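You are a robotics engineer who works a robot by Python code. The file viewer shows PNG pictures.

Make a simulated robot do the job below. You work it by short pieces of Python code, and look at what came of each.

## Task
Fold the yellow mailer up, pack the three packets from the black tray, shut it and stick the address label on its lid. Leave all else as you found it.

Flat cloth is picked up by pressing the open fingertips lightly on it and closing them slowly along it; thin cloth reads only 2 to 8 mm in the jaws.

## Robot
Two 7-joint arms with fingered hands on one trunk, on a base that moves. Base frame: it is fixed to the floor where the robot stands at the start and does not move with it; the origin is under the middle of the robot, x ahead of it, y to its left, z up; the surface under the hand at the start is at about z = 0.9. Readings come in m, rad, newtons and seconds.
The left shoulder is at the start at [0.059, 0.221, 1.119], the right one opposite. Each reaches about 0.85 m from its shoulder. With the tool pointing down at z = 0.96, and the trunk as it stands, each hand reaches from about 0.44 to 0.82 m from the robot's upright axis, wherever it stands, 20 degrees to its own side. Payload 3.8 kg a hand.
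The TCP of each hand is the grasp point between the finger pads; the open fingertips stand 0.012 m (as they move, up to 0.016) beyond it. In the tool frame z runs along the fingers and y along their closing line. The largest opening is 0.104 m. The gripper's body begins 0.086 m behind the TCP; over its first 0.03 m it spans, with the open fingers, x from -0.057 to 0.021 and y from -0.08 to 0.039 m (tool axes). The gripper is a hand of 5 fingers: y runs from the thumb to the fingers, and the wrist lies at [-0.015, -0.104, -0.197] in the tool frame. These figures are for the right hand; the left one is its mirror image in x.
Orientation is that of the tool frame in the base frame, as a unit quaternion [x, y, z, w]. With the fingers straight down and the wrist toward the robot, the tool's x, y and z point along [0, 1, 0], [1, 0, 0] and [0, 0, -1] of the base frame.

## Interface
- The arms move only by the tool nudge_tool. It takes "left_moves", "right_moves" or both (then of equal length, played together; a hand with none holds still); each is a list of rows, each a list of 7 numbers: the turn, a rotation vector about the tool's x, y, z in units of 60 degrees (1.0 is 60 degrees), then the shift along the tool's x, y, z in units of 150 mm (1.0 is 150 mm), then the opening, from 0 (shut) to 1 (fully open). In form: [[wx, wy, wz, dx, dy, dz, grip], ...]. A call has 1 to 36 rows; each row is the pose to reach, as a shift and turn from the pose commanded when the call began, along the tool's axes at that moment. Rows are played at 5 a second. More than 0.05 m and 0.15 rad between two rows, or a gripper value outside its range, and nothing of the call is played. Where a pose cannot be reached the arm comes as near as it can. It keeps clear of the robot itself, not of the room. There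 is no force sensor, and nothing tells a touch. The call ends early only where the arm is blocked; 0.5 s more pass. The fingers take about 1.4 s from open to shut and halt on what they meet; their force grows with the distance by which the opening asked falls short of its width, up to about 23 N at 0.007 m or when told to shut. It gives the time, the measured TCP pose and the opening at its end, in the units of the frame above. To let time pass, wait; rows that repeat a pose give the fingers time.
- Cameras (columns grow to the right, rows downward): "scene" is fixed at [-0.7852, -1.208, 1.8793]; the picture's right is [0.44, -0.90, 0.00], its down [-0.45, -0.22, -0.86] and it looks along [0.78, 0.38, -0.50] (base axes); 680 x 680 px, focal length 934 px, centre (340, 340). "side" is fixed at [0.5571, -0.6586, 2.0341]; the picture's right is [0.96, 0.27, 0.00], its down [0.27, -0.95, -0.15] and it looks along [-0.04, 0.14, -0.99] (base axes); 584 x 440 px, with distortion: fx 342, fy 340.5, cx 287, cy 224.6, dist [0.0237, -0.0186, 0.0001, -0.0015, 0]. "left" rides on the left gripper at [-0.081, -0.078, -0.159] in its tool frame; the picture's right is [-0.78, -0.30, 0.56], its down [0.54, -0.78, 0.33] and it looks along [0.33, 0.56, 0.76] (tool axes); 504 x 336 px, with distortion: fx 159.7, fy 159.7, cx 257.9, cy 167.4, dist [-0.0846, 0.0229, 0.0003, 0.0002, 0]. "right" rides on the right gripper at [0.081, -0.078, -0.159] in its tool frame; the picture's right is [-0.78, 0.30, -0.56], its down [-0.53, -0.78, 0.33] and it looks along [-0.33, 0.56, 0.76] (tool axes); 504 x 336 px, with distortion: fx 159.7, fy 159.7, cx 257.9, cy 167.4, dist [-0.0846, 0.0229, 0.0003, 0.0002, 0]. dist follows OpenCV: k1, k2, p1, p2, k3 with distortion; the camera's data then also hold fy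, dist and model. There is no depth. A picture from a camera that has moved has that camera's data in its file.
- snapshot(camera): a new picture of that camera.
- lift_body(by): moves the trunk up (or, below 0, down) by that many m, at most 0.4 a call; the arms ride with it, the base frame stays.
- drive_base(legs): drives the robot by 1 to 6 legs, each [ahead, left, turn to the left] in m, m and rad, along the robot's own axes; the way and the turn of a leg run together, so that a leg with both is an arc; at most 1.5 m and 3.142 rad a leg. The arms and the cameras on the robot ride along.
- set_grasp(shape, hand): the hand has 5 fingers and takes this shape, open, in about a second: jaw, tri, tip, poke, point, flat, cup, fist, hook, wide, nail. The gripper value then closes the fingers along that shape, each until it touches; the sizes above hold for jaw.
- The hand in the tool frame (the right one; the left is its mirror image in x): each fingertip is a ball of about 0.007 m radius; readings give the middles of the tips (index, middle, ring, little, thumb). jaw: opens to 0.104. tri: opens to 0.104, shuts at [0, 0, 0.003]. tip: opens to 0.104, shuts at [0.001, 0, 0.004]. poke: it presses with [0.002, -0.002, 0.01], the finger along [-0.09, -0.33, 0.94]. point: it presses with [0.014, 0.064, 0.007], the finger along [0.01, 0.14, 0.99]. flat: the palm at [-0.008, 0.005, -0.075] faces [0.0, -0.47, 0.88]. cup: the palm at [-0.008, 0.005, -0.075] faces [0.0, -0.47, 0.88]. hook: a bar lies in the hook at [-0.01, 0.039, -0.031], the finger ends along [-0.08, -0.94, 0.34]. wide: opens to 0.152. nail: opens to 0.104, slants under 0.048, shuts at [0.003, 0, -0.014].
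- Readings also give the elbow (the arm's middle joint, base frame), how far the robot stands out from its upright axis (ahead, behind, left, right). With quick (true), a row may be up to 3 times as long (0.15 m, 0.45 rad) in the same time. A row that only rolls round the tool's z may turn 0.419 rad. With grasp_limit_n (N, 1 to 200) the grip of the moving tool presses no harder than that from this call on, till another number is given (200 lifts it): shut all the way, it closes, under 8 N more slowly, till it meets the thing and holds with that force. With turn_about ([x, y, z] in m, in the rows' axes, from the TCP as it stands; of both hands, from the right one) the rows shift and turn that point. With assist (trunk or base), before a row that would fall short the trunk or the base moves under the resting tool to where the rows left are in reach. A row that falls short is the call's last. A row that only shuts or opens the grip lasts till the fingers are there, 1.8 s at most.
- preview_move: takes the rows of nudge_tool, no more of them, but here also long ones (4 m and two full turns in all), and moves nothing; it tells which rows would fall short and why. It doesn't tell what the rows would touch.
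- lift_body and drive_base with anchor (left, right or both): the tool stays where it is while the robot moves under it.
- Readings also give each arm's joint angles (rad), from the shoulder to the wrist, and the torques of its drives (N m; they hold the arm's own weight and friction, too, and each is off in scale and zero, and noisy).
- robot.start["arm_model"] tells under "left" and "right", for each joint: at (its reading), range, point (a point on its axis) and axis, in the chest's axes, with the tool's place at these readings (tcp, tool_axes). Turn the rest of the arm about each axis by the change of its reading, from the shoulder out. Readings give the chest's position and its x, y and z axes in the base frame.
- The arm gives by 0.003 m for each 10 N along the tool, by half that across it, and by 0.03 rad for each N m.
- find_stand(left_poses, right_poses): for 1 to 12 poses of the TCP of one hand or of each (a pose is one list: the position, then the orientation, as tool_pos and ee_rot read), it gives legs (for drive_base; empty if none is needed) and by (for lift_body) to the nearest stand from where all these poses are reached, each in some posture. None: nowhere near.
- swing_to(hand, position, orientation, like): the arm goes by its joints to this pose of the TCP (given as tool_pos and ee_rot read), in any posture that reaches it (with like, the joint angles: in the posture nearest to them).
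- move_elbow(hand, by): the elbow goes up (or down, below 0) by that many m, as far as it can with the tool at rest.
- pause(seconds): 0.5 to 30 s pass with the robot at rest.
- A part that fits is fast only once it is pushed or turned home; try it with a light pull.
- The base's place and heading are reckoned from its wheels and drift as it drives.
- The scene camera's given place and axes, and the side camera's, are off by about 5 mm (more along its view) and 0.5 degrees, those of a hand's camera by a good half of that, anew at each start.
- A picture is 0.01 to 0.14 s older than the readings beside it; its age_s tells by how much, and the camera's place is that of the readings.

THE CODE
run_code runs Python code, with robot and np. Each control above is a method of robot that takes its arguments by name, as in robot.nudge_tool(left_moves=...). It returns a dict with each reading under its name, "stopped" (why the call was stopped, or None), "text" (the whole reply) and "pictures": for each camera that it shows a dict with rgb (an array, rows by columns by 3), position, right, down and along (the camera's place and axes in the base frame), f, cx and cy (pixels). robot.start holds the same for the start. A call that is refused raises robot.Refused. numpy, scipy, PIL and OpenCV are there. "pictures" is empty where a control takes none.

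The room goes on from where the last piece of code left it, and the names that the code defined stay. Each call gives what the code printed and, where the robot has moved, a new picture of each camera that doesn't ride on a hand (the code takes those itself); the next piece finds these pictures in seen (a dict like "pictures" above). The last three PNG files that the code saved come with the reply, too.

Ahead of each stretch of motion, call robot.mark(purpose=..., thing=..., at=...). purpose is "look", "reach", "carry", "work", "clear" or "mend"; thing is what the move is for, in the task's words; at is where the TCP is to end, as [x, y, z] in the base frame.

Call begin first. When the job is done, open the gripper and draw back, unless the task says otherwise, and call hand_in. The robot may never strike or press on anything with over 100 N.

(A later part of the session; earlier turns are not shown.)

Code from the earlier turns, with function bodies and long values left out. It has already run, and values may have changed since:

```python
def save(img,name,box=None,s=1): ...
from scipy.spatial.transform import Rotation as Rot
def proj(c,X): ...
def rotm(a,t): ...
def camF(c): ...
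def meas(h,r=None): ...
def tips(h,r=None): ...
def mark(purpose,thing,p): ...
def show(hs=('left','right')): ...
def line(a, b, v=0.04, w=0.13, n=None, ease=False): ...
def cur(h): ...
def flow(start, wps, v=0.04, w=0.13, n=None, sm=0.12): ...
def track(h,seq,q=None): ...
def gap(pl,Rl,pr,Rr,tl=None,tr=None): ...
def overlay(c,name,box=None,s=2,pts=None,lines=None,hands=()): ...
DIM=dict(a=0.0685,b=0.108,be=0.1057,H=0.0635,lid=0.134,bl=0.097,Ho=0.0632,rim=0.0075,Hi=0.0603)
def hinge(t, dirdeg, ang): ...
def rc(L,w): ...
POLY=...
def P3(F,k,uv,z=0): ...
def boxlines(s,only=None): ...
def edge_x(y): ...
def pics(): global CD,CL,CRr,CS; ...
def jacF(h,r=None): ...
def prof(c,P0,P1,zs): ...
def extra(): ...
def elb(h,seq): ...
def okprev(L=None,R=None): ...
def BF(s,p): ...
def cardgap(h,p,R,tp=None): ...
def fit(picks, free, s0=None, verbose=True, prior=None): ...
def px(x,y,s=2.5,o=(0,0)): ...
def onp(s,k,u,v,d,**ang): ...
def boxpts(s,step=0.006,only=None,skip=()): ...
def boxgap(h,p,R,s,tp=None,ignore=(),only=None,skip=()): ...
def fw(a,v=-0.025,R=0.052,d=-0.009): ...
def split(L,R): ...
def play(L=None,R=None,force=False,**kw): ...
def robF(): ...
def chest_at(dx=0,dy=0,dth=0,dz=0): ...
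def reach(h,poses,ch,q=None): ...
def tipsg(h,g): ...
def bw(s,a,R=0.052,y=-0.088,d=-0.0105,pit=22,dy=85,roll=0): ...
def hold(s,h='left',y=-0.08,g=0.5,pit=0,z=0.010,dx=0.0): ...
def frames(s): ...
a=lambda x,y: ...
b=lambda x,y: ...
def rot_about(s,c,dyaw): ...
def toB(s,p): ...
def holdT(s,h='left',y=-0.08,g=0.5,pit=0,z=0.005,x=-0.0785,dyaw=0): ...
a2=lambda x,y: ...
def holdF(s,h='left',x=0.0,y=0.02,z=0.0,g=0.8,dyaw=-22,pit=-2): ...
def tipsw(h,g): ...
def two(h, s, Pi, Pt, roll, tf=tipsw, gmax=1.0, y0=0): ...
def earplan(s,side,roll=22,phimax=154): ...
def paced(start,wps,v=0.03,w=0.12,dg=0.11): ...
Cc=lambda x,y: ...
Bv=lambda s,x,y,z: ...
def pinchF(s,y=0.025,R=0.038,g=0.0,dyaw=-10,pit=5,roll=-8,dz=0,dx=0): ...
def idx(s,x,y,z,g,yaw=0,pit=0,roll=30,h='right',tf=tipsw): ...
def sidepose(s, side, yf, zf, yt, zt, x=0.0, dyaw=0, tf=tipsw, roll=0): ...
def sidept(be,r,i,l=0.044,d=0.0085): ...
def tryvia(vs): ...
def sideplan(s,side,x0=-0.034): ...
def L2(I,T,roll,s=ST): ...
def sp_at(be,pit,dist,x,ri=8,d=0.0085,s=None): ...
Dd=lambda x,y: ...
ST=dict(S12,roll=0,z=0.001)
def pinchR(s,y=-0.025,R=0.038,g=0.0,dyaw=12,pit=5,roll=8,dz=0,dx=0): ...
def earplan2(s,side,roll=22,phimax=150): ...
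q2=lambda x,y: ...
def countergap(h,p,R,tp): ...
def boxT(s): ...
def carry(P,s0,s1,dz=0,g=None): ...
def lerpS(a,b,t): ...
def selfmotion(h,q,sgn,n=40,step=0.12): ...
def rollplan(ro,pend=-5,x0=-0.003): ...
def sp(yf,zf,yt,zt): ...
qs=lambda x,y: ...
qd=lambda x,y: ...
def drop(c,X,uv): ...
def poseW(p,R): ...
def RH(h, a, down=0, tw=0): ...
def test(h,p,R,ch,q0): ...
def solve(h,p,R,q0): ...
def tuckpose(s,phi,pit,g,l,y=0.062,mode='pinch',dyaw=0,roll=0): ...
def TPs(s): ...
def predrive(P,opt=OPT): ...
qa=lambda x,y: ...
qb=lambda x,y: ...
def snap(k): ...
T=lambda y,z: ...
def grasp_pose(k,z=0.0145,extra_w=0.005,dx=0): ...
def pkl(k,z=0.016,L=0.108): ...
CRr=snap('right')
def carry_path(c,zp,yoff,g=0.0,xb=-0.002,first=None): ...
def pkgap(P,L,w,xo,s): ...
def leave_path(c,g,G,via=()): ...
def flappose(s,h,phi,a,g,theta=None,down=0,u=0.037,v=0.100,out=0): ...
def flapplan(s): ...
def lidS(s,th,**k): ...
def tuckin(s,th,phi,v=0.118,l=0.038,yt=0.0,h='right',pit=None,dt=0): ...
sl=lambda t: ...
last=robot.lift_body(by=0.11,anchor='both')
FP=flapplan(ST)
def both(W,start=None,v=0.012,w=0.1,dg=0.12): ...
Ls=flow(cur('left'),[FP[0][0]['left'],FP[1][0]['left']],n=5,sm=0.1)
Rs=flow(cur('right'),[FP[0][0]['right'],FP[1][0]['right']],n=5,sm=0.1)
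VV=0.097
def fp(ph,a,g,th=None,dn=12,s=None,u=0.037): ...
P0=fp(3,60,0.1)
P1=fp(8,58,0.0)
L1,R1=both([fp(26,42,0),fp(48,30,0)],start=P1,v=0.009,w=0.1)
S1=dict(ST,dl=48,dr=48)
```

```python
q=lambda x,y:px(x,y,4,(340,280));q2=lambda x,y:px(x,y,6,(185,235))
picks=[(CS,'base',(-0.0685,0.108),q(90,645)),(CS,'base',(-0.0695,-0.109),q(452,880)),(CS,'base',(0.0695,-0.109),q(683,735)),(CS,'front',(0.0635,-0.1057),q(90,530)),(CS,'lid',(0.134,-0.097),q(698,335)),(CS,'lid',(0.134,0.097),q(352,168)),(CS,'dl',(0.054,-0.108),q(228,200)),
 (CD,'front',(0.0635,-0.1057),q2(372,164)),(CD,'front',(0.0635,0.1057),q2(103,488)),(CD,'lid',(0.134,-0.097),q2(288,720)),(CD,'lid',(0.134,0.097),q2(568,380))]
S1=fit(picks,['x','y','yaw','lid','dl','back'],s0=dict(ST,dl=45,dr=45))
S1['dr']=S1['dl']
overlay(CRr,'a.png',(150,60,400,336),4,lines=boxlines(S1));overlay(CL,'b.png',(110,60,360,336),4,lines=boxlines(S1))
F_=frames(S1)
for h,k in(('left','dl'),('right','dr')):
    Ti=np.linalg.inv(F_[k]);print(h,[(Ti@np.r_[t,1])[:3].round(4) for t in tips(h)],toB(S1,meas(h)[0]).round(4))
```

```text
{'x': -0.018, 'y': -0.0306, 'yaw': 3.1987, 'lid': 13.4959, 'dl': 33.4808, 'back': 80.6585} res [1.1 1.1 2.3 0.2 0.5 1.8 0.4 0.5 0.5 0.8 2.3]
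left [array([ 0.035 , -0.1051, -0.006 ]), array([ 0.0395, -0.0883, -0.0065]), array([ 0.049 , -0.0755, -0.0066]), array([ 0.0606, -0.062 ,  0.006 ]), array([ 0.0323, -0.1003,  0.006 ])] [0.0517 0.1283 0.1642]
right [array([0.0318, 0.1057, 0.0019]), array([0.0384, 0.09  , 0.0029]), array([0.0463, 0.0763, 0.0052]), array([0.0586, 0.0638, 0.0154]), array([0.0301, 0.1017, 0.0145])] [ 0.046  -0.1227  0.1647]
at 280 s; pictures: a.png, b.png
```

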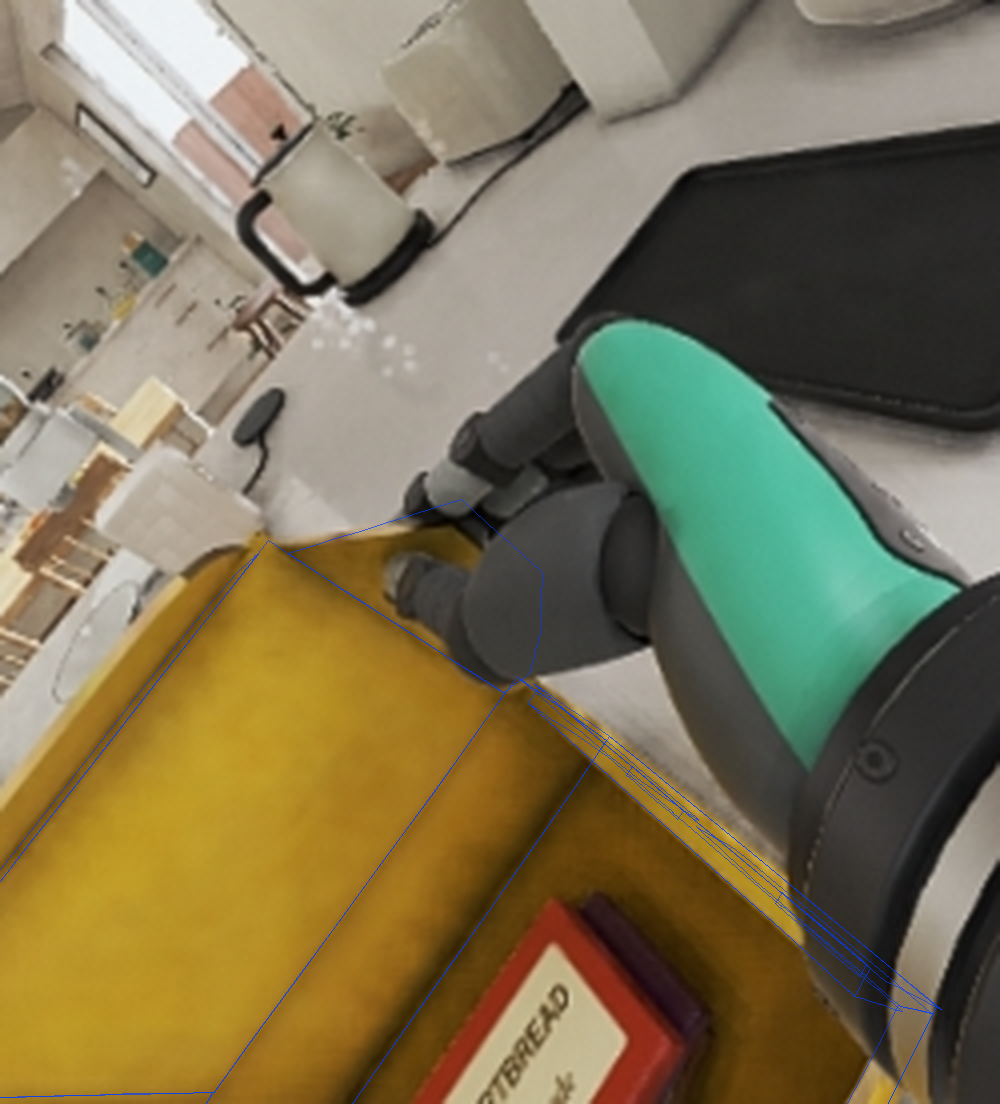

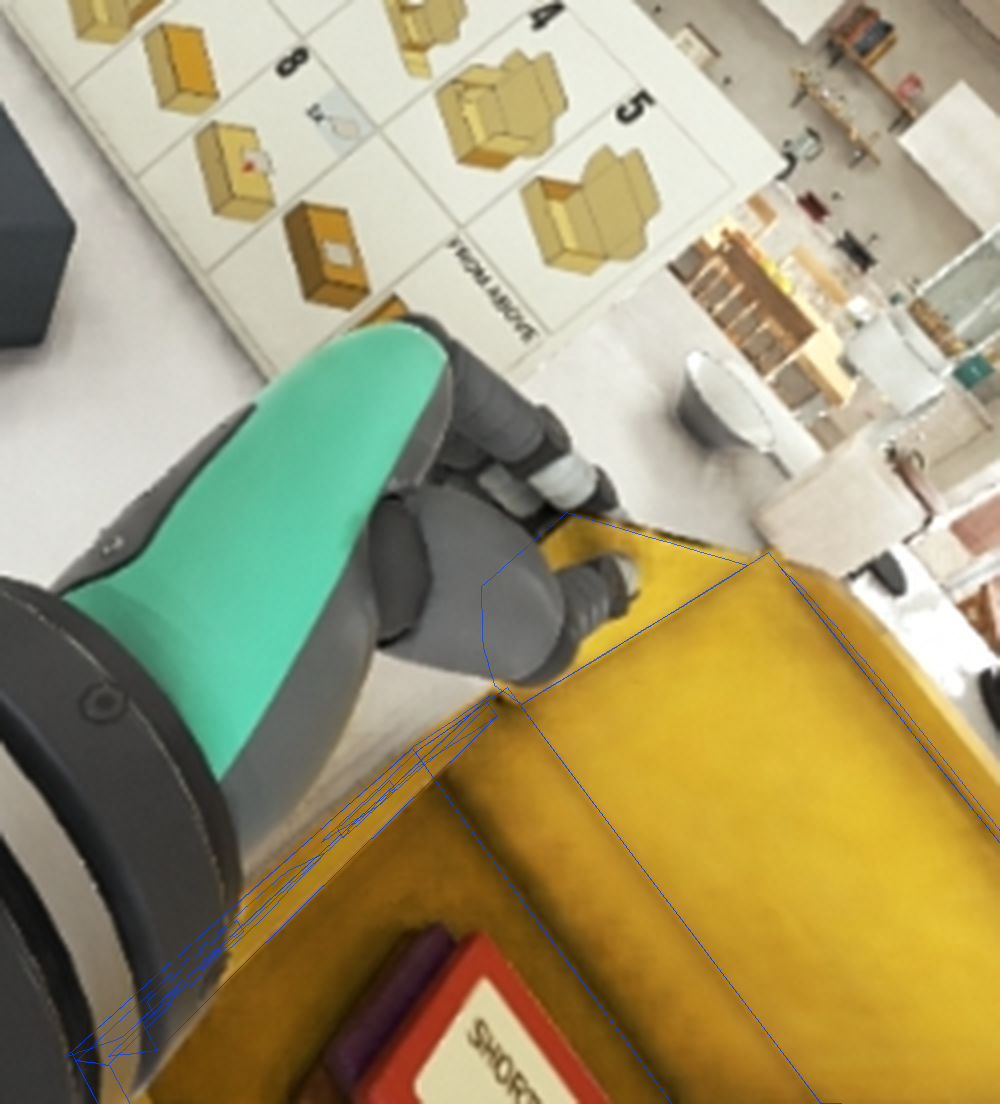

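```python
ST.update(x=-0.0175,y=-0.0306,yaw=3.2,back=84,lid=10.2)
VV=0.099
W=[fp(72,25,0,u=0.034),fp(104,23,0,u=0.034)]
L1,R1=both(W,v=0.007,w=0.08);print(len(L1),gap(*L1[-1][:2],*R1[-1][:2]))
mark('work','fold the dust flaps of the mailer lid in',R1[-1][0])
play(L1,R1,grasp_limit_n=14);show(['left','right']);pics()
S1=dict(ST,dl=100,dr=100)
overlay(CD,'a.png',(185,235,345,405),6,lines=boxlines(S1))
overlay(CRr,'b.png',(150,90,400,336),4,lines=boxlines(S1));overlay(CL,'c.png',(110,90,360,336),4,lines=boxlines(S1))
```

```text
7 (0.0518, (0, 0))
left p [0.0087 0.0664 0.1633] ypr [ 71.2  -0.1 -78.1] w 0.0021 err [-0.6  5.3  1.6] [-0.07 -0.13  0.91]
   index [0.0155 0.0708 0.1681] thumb [0.0079 0.0576 0.1638] q [ 0.13 -0.07 -0.54  1.92 -0.96 -0.94  2.28] tau [7.67, -7.94, -7.21, 5.82, 0.98, 2.92, -0.27]
right p [ 0.0198 -0.1253  0.1636] ypr [-64.    1.2  78. ] w 0.0004 err [ 0.4 -6.6  1.9] [-0.22 -0.09 -1.32]
   index [ 0.028  -0.1291  0.1665] thumb [ 0.0185 -0.1167  0.164 ] q [ 0.23  0.47 -0.63  2.1  -0.74 -1.27  2.57] tau [8.25, -2.75, -1.5, 7.35, 0.44, 3.25, -0.17]
t 281.8 stopped None
at 282 s; pictures: scene, side, a.png, b.png, c.png
```

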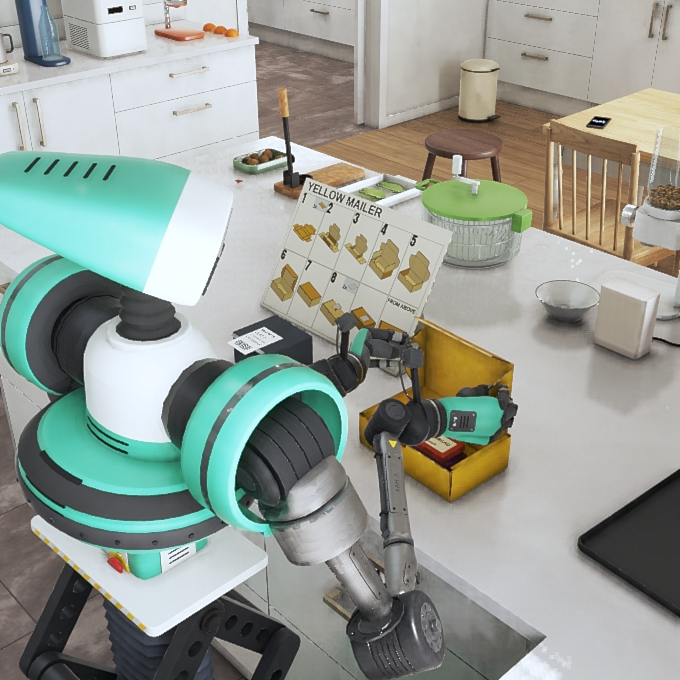

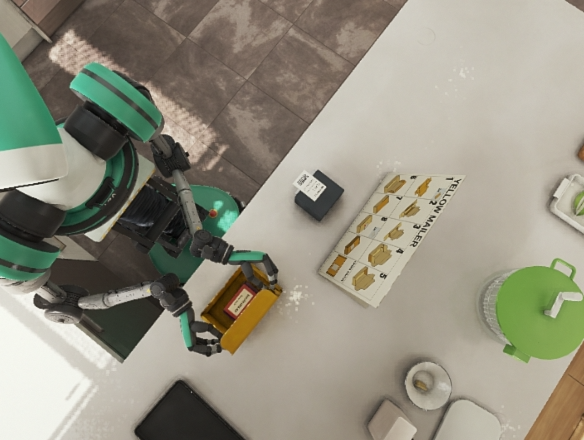

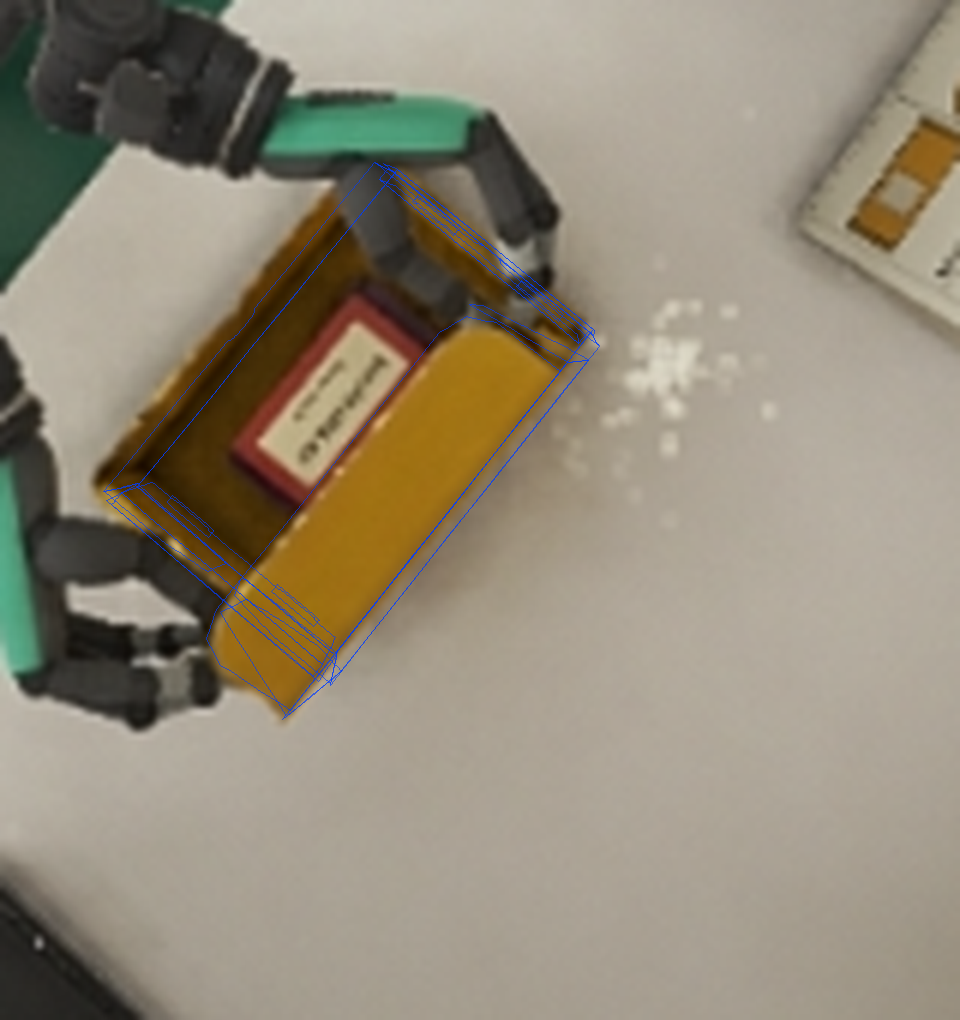

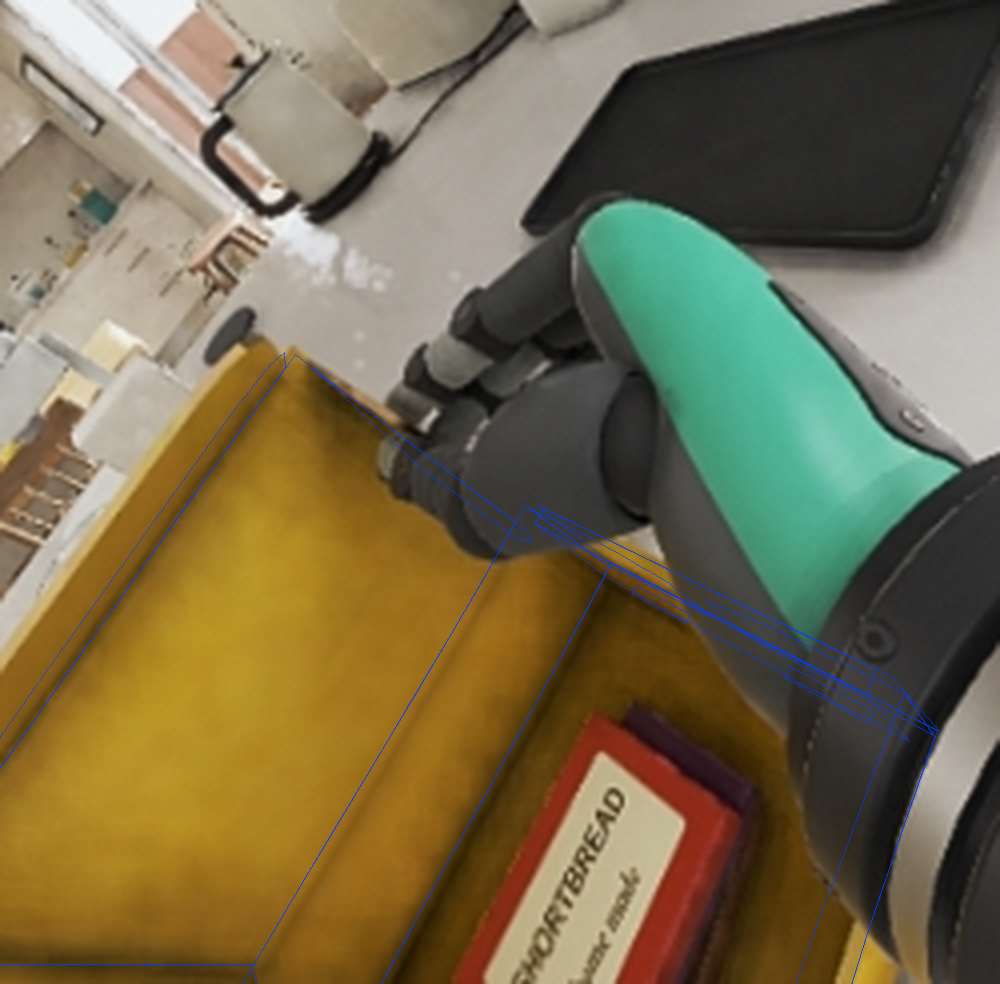

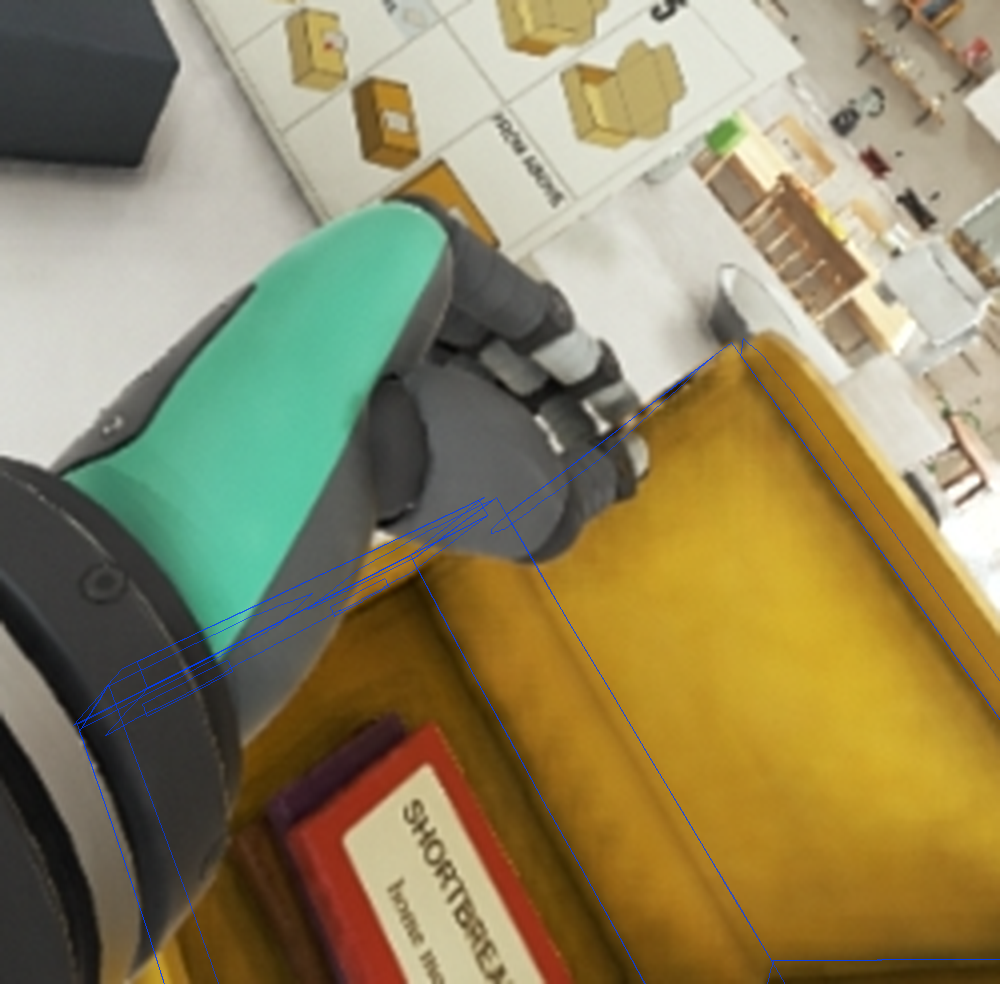

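```python
import inspect
print(ST)
show(['left','right'])
```

```text
{'x': -0.0175, 'y': -0.0306, 'yaw': 3.2, 'z': 0.001, 'tilt': 0, 'front': np.float64(85.60876159329744), 'back': 84, 'lid': 10.2, 'tuck': 60, 'dl': 0, 'dr': 0, 'efl': 90, 'efr': 90, 'ebl': 90, 'ebr': 90, 'sl': 90, 'sr': 90, 'rl': 90, 'rr': 90, 'il': 90, 'ir': 90, 'roll': 0}
left p [0.0087 0.0664 0.1633] ypr [ 71.2  -0.1 -78.1] w 0.0021 err [-0.6  5.3  1.6] [-0.07 -0.13  0.91]
   index [0.0155 0.0708 0.1681] thumb [0.0079 0.0576 0.1638] q [ 0.13 -0.07 -0.54  1.92 -0.96 -0.94  2.28] tau [7.67, -7.94, -7.21, 5.82, 0.98, 2.92, -0.27]
right p [ 0.0198 -0.1253  0.1636] ypr [-64.    1.2  78. ] w 0.0004 err [ 0.4 -6.6  1.9] [-0.22 -0.09 -1.32]
   index [ 0.028  -0.1291  0.1665] thumb [ 0.0185 -0.1167  0.164 ] q [ 0.23  0.47 -0.63  2.1  -0.74 -1.27  2.57] tau [8.25, -2.75, -1.5, 7.35, 0.44, 3.25, -0.17]
t 281.8 stopped None
at 282 s; pictures: none, as the robot has not moved
```

```python
print(POLY, DIM)
pics()
S=dict(ST,dl=92,dr=92)
overlay(CL,'l.png',None,2,lines=boxlines(S));overlay(CRr,'r.png',None,2,lines=boxlines(S));overlay(CS,'s.png',(200,260,480,500),3.5,lines=boxlines(S))
```

```text
{'base': array([[-0.0685, -0.108 ],
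       [ 0.0685, -0.108 ],
       [ 0.0685,  0.108 ],
       [-0.0685,  0.108 ]]), 'front': array([[ 0.    , -0.1057],
       [ 0.0635, -0.1057],
       [ 0.0635, -0.011 ],
       [ 0.056 , -0.008 ],
       [ 0.0535,  0.    ],
       [ 0.056 ,  0.008 ],
       [ 0.0635,  0.011 ],
       [ 0.0635,  0.1057],
       [ 0.    ,  0.1057]]), 'back': array([[ 0.    , -0.1057],
       [ 0.064 , -0.1057],
       [ 0.064 ,  0.1057],
       [ 0.    ,  0.1057]]), 'efl': array([[0.    , 0.004 ],
       [0.06  , 0.004 ],
       [0.0638, 0.0075],
       [0.0638, 0.045 ],
       [0.038 , 0.0595],
       [0.    , 0.0615]]), 'efr': array([[ 0.    , -0.004 ],
       [ 0.06  , -0.004 ],
       [ 0.0638, -0.0075],
       [ 0.0638, -0.045 ],
       [ 0.038 , -0.0595],
       [ 0.    , -0.0615]]), 'ebl': array([[ 0.    , -0.004 ],
       [ 0.06  , -0.004 ],
       [ 0.0638, -0.0075],
       [ 0.0638, -0.045 ],
       [ 0.038 , -0.0595],
       [ 0.    , -0.0615]]), 'ebr': array([[0.    , 0.004 ],
       [0.06  , 0.004 ],
       [0.0638, 0.0075],
       [0.0638, 0.045 ],
       [0.038 , 0.0595],
       [0.    , 0.0615]]), 'lid': array([[ 0.   , -0.097],
       [ 0.134, -0.097],
       [ 0.134,  0.097],
       [ 0.   ,  0.097]]), 'tuck': array([[ 0.   , -0.092],
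       [ 0.039, -0.092],
       [ 0.052, -0.086],
       [ 0.057, -0.074],
       [ 0.057,  0.074],
       [ 0.052,  0.086],
       [ 0.039,  0.092],
       [ 0.   ,  0.092]]), 'dl': array([[ 0.   , -0.001],
       [ 0.016, -0.006],
       [ 0.035, -0.029],
       [ 0.054, -0.06 ],
       [ 0.054, -0.108],
       [ 0.   , -0.126]]), 'dr': array([[0.   , 0.001],
       [0.016, 0.006],
       [0.035, 0.029],
       [0.054, 0.06 ],
       [0.054, 0.108],
       [0.   , 0.126]]), 'sl': array([[ 0.    , -0.0695],
       [ 0.0632, -0.0695],
       [ 0.0632,  0.0695],
       [ 0.    ,  0.0695]]), 'sr': array([[ 0.    , -0.0695],
       [ 0.0632, -0.0695],
       [ 0.0632,  0.0695],
       [ 0.    ,  0.0695]]), 'rl': array([[ 0.    , -0.066 ],
       [ 0.0075, -0.066 ],
       [ 0.0075,  0.066 ],
       [ 0.    ,  0.066 ]]), 'rr': array([[ 0.    , -0.066 ],
       [ 0.0075, -0.066 ],
       [ 0.0075,  0.066 ],
       [ 0.    ,  0.066 ]]), 'il': array([[ 0.    , -0.066 ],
       [ 0.0603, -0.0635],
       [ 0.0603, -0.049 ],
       [ 0.0635, -0.048 ],
       [ 0.0635, -0.025 ],
       [ 0.0603, -0.024 ],
       [ 0.0603,  0.024 ],
       [ 0.0635,  0.025 ],
       [ 0.0635,  0.048 ],
       [ 0.0603,  0.049 ],
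       [ 0.0603,  0.0635],
       [ 0.    ,  0.066 ]]), 'ir': array([[ 0.    , -0.066 ],
       [ 0.0603, -0.0635],
       [ 0.0603, -0.049 ],
       [ 0.0635, -0.048 ],
       [ 0.0635, -0.025 ],
       [ 0.0603, -0.024 ],
       [ 0.0603,  0.024 ],
       [ 0.0635,  0.025 ],
       [ 0.0635,  0.048 ],
       [ 0.0603,  0.049 ],
       [ 0.0603,  0.0635],
       [ 0.    ,  0.066 ]])} {'a': 0.0685, 'b': 0.108, 'be': 0.1057, 'H': 0.0635, 'lid': 0.134, 'bl': 0.097, 'Ho': 0.0632, 'rim': 0.0075, 'Hi': 0.0603}
at 282 s; pictures: l.png, r.png, s.png
```

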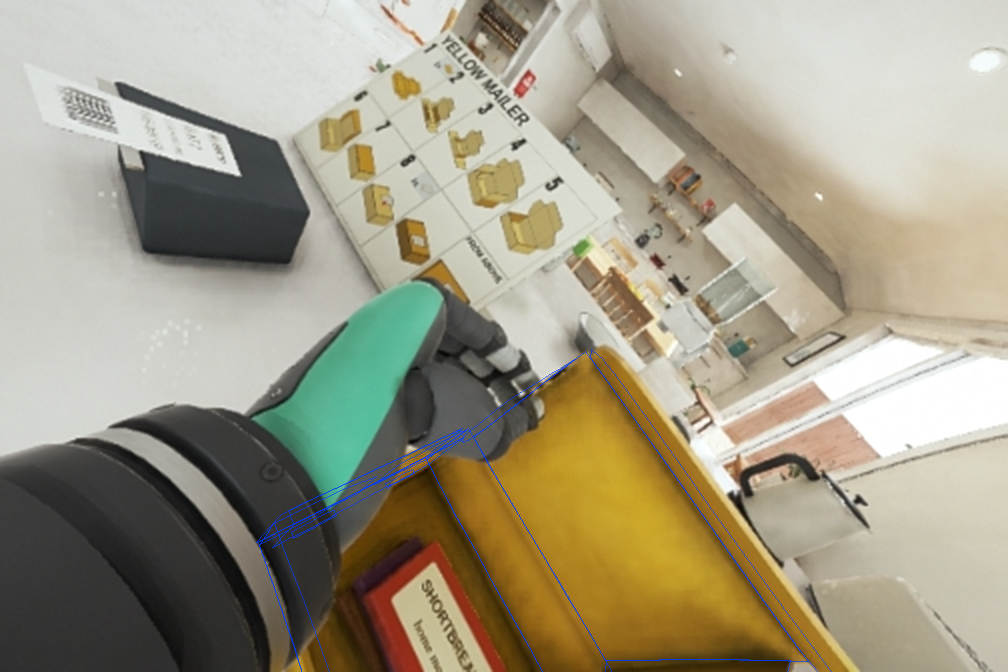

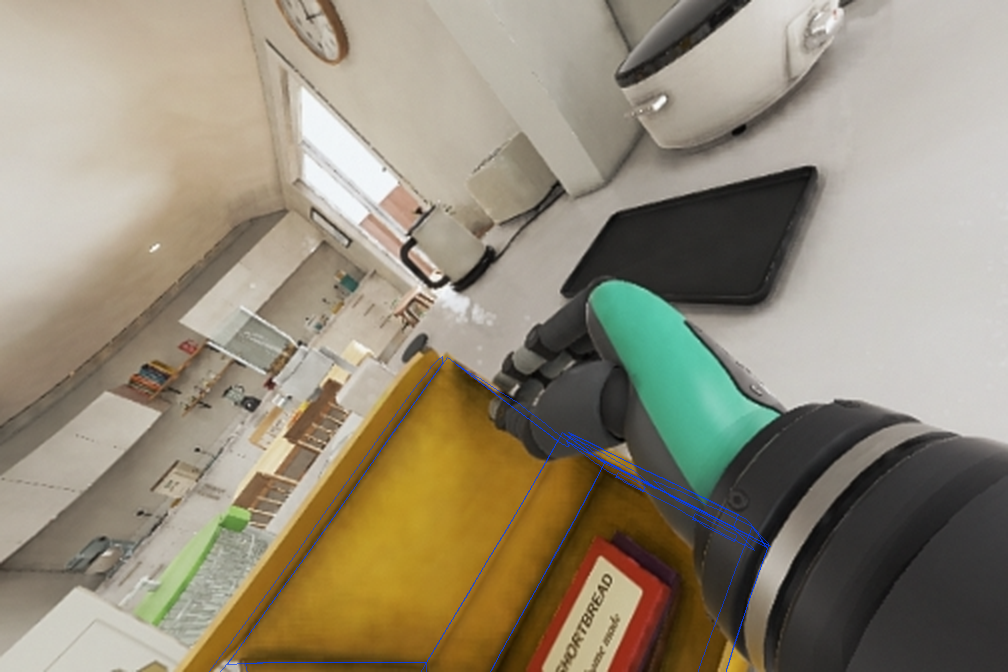

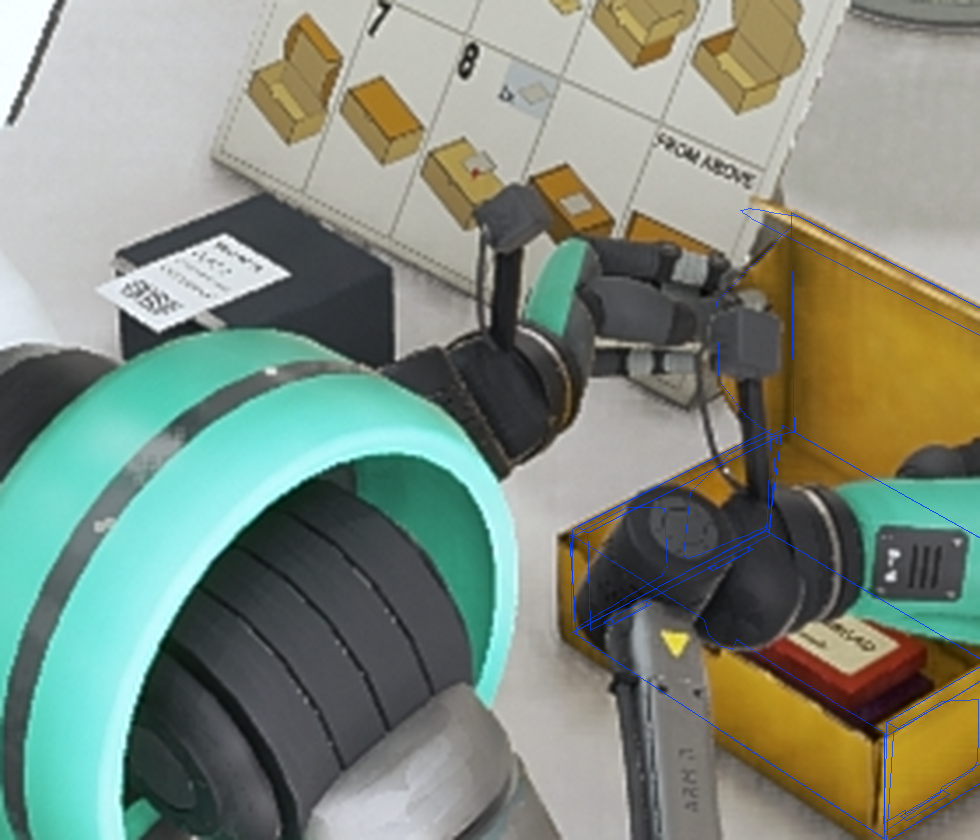

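```python
overlay(CS,'s.png',(340,300,560,540),4,lines=boxlines(S));save(CS['rgb'],'s0.png',(340,300,560,540),4)
u=proj(camF(CD),np.array([-0.02,-0.03,0.06]));print(u)
bx=(int(u[0]-60),int(u[1]-55),int(u[0]+60),int(u[1]+55));print(bx)
overlay(CD,'d.png',bx,8,lines=boxlines(S))
```

```text
[242.8371 303.2336]
(182, 248, 302, 358)
at 282 s; pictures: s.png, s0.png, d.png
```

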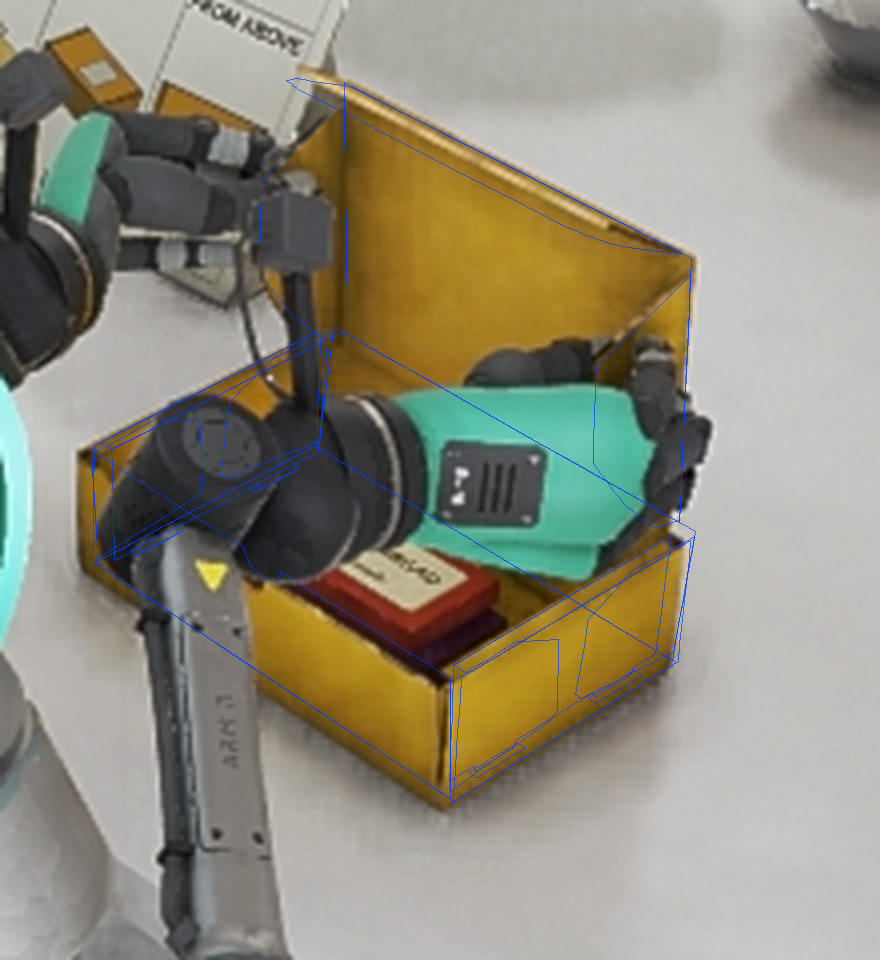

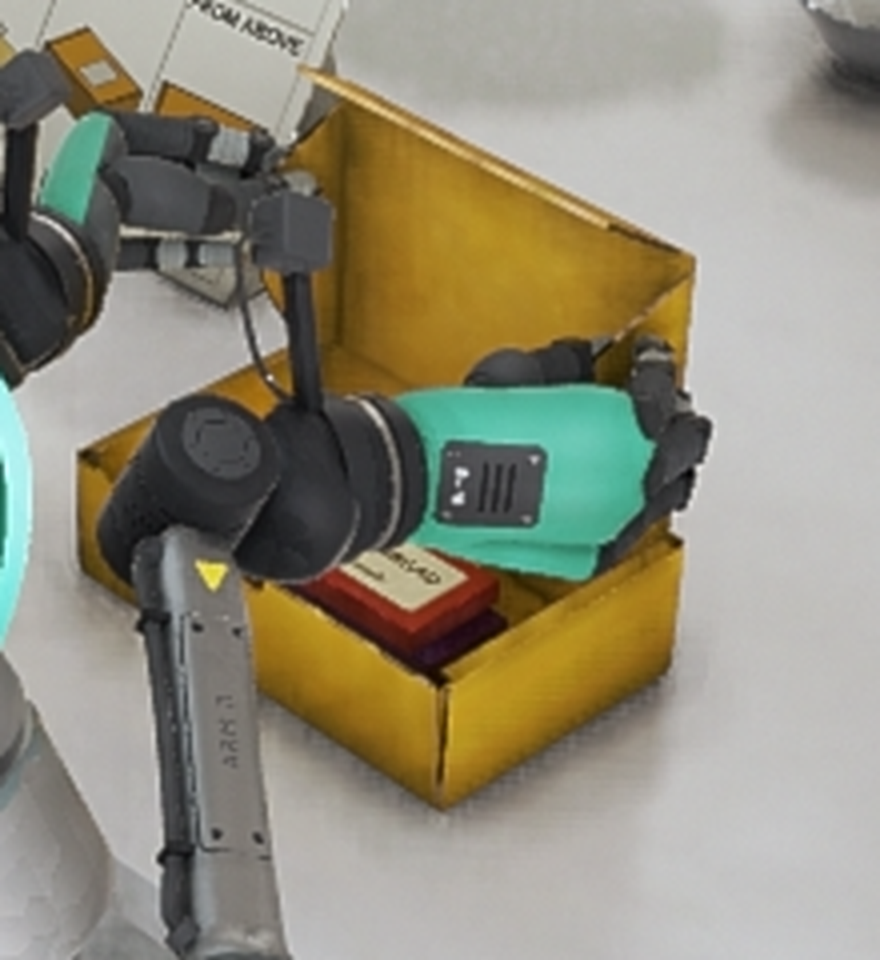

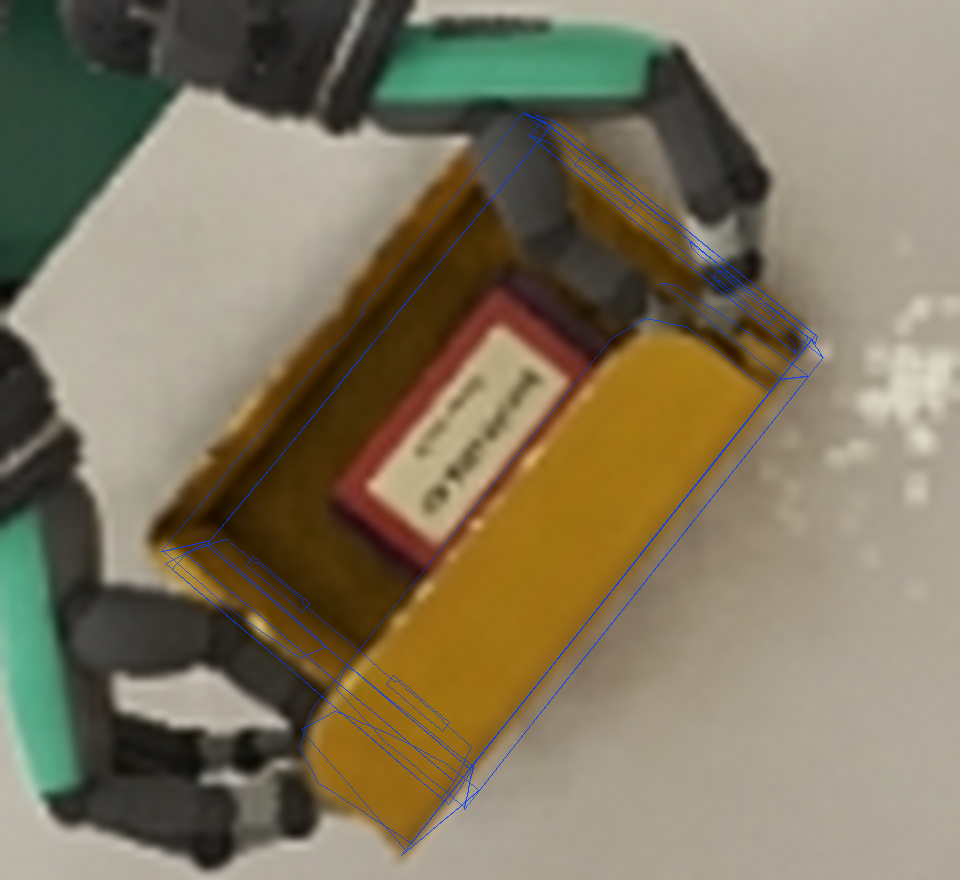

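```python
a4=lambda x,y:px(x,y,4,(340,300)); d8=lambda x,y:px(x,y,8,(182,248))
picks=[(CS,'base',(-0.0695,-0.109,-0.001),a4(445,810)),(CS,'base',(0.0695,-0.109,-0.001),a4(672,668)),(CS,'base',(0.0695,-0.109,0.064),a4(683,540)),(CS,'base',(-0.0695,-0.109,0.064),a4(445,686)),
(CS,'lid',(0.134,-0.097),a4(695,258)),(CS,'front',(0.0635,-0.1057),a4(78,452)),(CD,'lid',(0.134,-0.097),d8(402,858)),(CD,'front',(0.0635,0.1057),d8(148,540)),
(CL,'lid',(0.134,0.097),b(590,352)),(CRr,'lid',(0.134,-0.097),b(443,355))]
S2=fit(picks,['x','y','yaw','lid','front'],S)
overlay(CS,'s.png',(340,300,560,540),4,lines=boxlines(S2));overlay(CL,'l.png',(150,130,450,336),3.4,lines=boxlines(S2));overlay(CRr,'r.png',(80,130,380,336),3.4,lines=boxlines(S2))
```

```text
{'x': -0.0221, 'y': -0.0304, 'yaw': 2.5026, 'lid': 6.8278, 'front': 83.9449} res [0.8 0.7 1.5 1.8 0.5 0.7 0.5 0.6 0.9 1.8]
at 282 s; pictures: s.png, l.png, r.png
```

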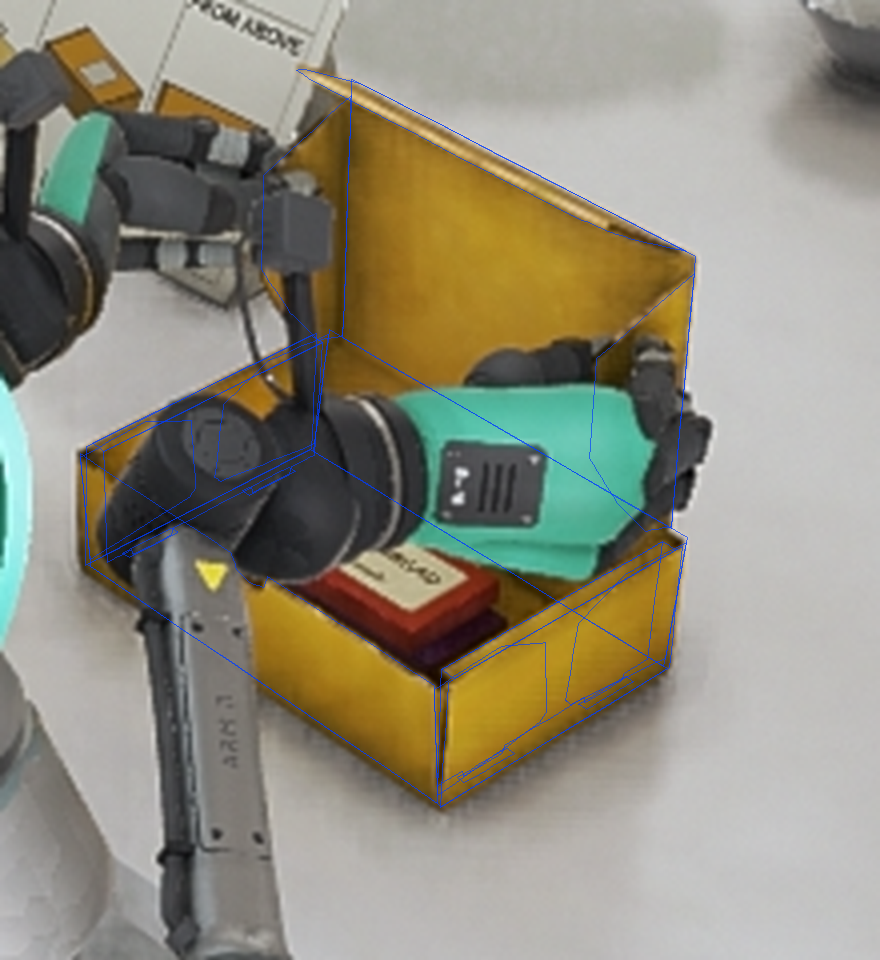

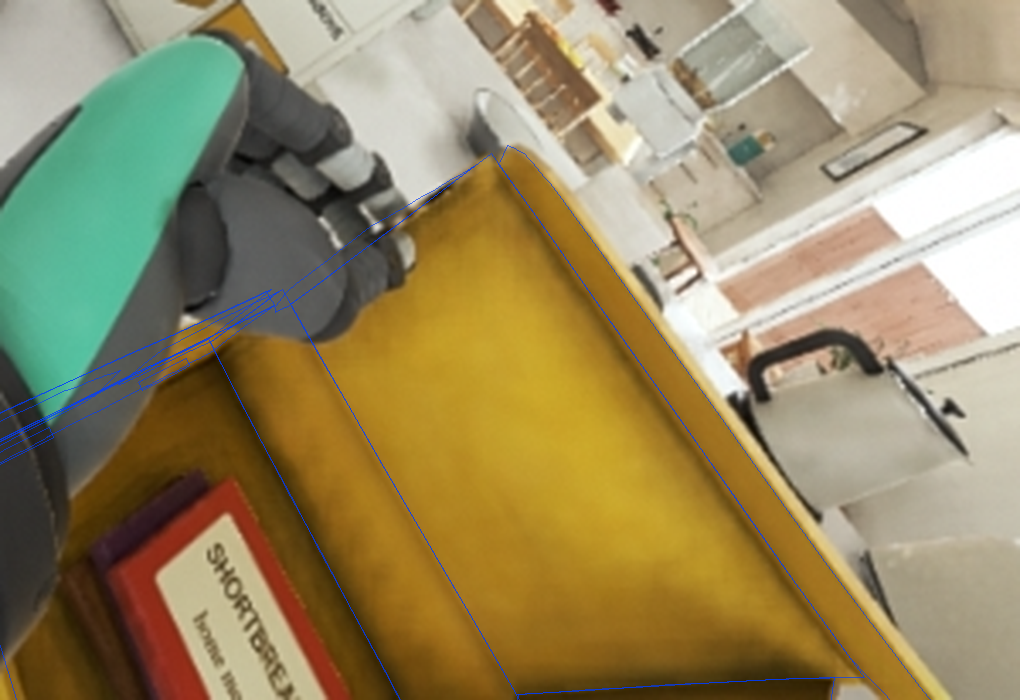

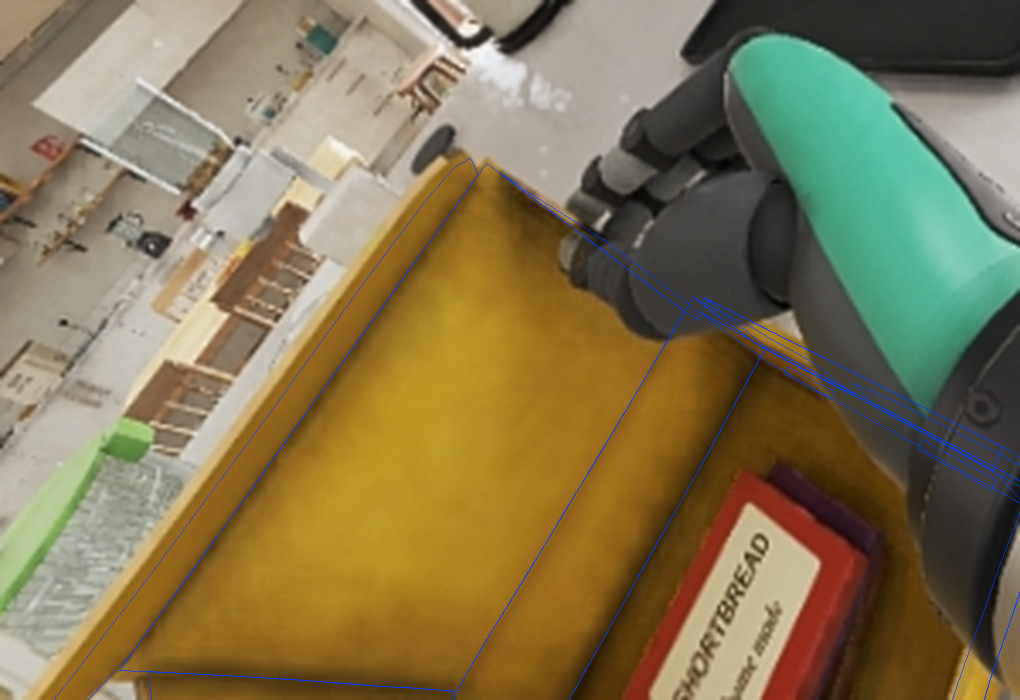

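```python
ST.update({k:S2[k] for k in('x','y','yaw','lid','front')});ST['dl']=96;ST['dr']=94
for h in('left','right'):
    t=np.array(tips(h));m=(t[0]+t[4])/2;print(h,'mid in box',toB(ST,m).round(4),'cmd',toB(ST,cur(h)[0]).round(4),'meas',toB(ST,meas(h)[0]).round(4));print(np.array([toB(ST,x) for x in t]).round(4))
th0=180-ST['back']-ST['lid'];print(th0)
C0={h:cur(h) for h in('left','right')}
def arcP(th,dn=12,sq=0.0015,back=None):
    # rotate the pinch point about the lid hinge
    out={}
    F0=frames(ST)['lid'];s=dict(ST,back=back or ST['back']);F1=frames(lidS(s,th))['lid']
    for h,sg in(('left',-1),('right',1)):
        p,R,g=C0[h];m=p+R@np.array([0,0,0.0035])
        m2=(F1@np.linalg.inv(F0)@np.r_[m,1])[:3]+Bv(ST,np.array([0,sg*sq,0]))
        R2=RH(h,3.2+sg*23,dn);out[h]=(m2-R2@np.array([0,0,0.0035]),R2,0.0)
    return out
for th,dn in((80,12),(65,12),(56,11),(49,10),(46,8)):
    P=arcP(th,dn,back=86);s=lidS(dict(ST,back=86),th,dl=95,dr=95)
    print(th,[toB(ST,P[h][0]).round(4) for h in P],[boxgap(h,P[h][0]+Bv(ST,np.array([0,(0.006 if h=='left' else -0.006),0])),P[h][1],s,skip=('dl','dr')) for h in P],gap(P['left'][0],P['left'][1],P['right'][0],P['right'][1],last['left_fingertips'],last['right_fingertips']))
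```

```text
left mid in box [0.0379 0.093  0.1659] cmd [0.0354 0.0901 0.1617] meas [0.035  0.0953 0.1633]
[[0.042  0.0994 0.1681]
 [0.0374 0.1006 0.1517]
 [0.0331 0.1084 0.1371]
 [0.0185 0.1139 0.1244]
 [0.0339 0.0865 0.1638]]
right mid in box [ 0.0413 -0.0945  0.1652] cmd [ 0.0376 -0.0902  0.1617] meas [ 0.0378 -0.0967  0.1636]
[[ 0.0458 -0.1009  0.1665]
 [ 0.041  -0.1025  0.1517]
 [ 0.0345 -0.1062  0.1363]
 [ 0.0198 -0.1094  0.124 ]
 [ 0.0368 -0.088   0.164 ]]
89.17222229284789
Traceback (most recent call last):
  File "code205", line 16, in <module>
    P=arcP(th,dn,back=86);s=lidS(dict(ST,back=86),th,dl=95,dr=95)
  File "code205", line 12, in arcP
    m2=(F1@np.linalg.inv(F0)@np.r_[m,1])[:3]+Bv(ST,np.array([0,sg*sq,0]))
                                             ~~^^^^^^^^^^^^^^^^^^^^^^^^^^
TypeError: <lambda>() missing 2 required positional arguments: 'y' and 'z'
at 282 s; pictures: none, as the robot has not moved
```

```python
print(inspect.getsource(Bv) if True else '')
BV=lambda s,v:rotm([0,0,1],np.radians(s['yaw']))@np.array(v,float)
def arcP(th,dn=12,sq=0.0015,back=None):
    out={}
    F0=frames(ST)['lid'];s=dict(ST,back=back or ST['back']);F1=frames(lidS(s,th))['lid']
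    for h,sg in(('left',-1),('right',1)):
        p,R,g=C0[h];m=p+R@np.array([0,0,0.0035])
        m2=(F1@np.linalg.inv(F0)@np.r_[m,1])[:3]+BV(ST,[0,sg*sq,0])
        R2=RH(h,3.2+sg*23,dn);out[h]=(m2-R2@np.array([0,0,0.0035]),R2,0.0)
    return out
for th,dn in((80,12),(65,12),(56,11),(49,10),(46,8)):
    P=arcP(th,dn,back=86);s=lidS(dict(ST,back=86),th,dl=95,dr=95)
    print(th,[toB(ST,P[h][0]).round(4) for h in P],[boxgap(h,P[h][0]+BV(ST,[0,(0.006 if h=='left' else -0.006),0]),P[h][1],s,skip=('dl','dr')) for h in P],gap(P['left'][0],P['left'][1],P['right'][0],P['right'][1],last['left_fingertips'],last['right_fingertips']))
```

```text
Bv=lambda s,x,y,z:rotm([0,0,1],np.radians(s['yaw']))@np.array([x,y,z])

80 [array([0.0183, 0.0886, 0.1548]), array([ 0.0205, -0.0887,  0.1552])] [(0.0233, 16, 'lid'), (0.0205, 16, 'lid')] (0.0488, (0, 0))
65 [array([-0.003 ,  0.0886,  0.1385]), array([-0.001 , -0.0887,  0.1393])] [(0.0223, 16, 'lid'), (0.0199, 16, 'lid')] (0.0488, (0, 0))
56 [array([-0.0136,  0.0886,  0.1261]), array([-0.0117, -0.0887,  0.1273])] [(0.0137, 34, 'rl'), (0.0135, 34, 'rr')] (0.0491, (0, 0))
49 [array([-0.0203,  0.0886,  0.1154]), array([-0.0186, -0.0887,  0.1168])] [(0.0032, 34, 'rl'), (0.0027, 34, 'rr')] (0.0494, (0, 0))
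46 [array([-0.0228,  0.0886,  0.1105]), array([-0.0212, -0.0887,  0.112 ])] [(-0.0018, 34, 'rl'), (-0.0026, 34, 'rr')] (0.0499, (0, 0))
at 282 s; pictures: none, as the robot has not moved
```

```python
W=[arcP(82,12,back=84.5),arcP(74,12,back=85),arcP(66,12,back=86),arcP(60,11.5,back=86)]
L,R=both(W,v=0.009,w=0.1)
mark('work','yellow mailer lid (lower it with the dust flaps tucked in)',W[-1]['right'][0])
play(L,R);show(['left','right'])
pics();S=lidS(dict(ST,back=86),60)
overlay(CS,'s.png',(340,300,560,540),4,lines=boxlines(S));overlay(CL,'l.png',(150,130,450,336),3.4,lines=boxlines(S));overlay(CRr,'r.png',(80,130,380,336),3.4,lines=boxlines(S))
```

```text
left p [-0.037   0.0624  0.1387] ypr [ 70.4   1.1 -79. ] w 0.0015 err [-1.9  4.7  6.9] [ 0.02 -0.56  1.22]
   index [-0.0269  0.0678  0.1462] thumb [-0.0387  0.0535  0.1387] q [ 0.14  0.2  -0.75  2.   -0.98 -1.13  2.54] tau [5.51, -4.26, -4.21, 4.7, 1.42, 2.38, -0.61]
right p [-0.0257 -0.1265  0.1392] ypr [-62.6   2.3  79. ] w 0.0005 err [-0.2 -7.3  6.3] [-0.17 -0.68 -1.06]
   index [-0.0174 -0.1307  0.1448] thumb [-0.0274 -0.1165  0.1386] q [ 0.1   0.51 -0.68  2.17 -0.88 -1.28  2.68] tau [4.69, -1.59, -2.72, 5.87, 0.93, 2.87, -0.44]
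t 283.9 stopped None
at 284 s; pictures: scene, side, s.png, l.png, r.png
```

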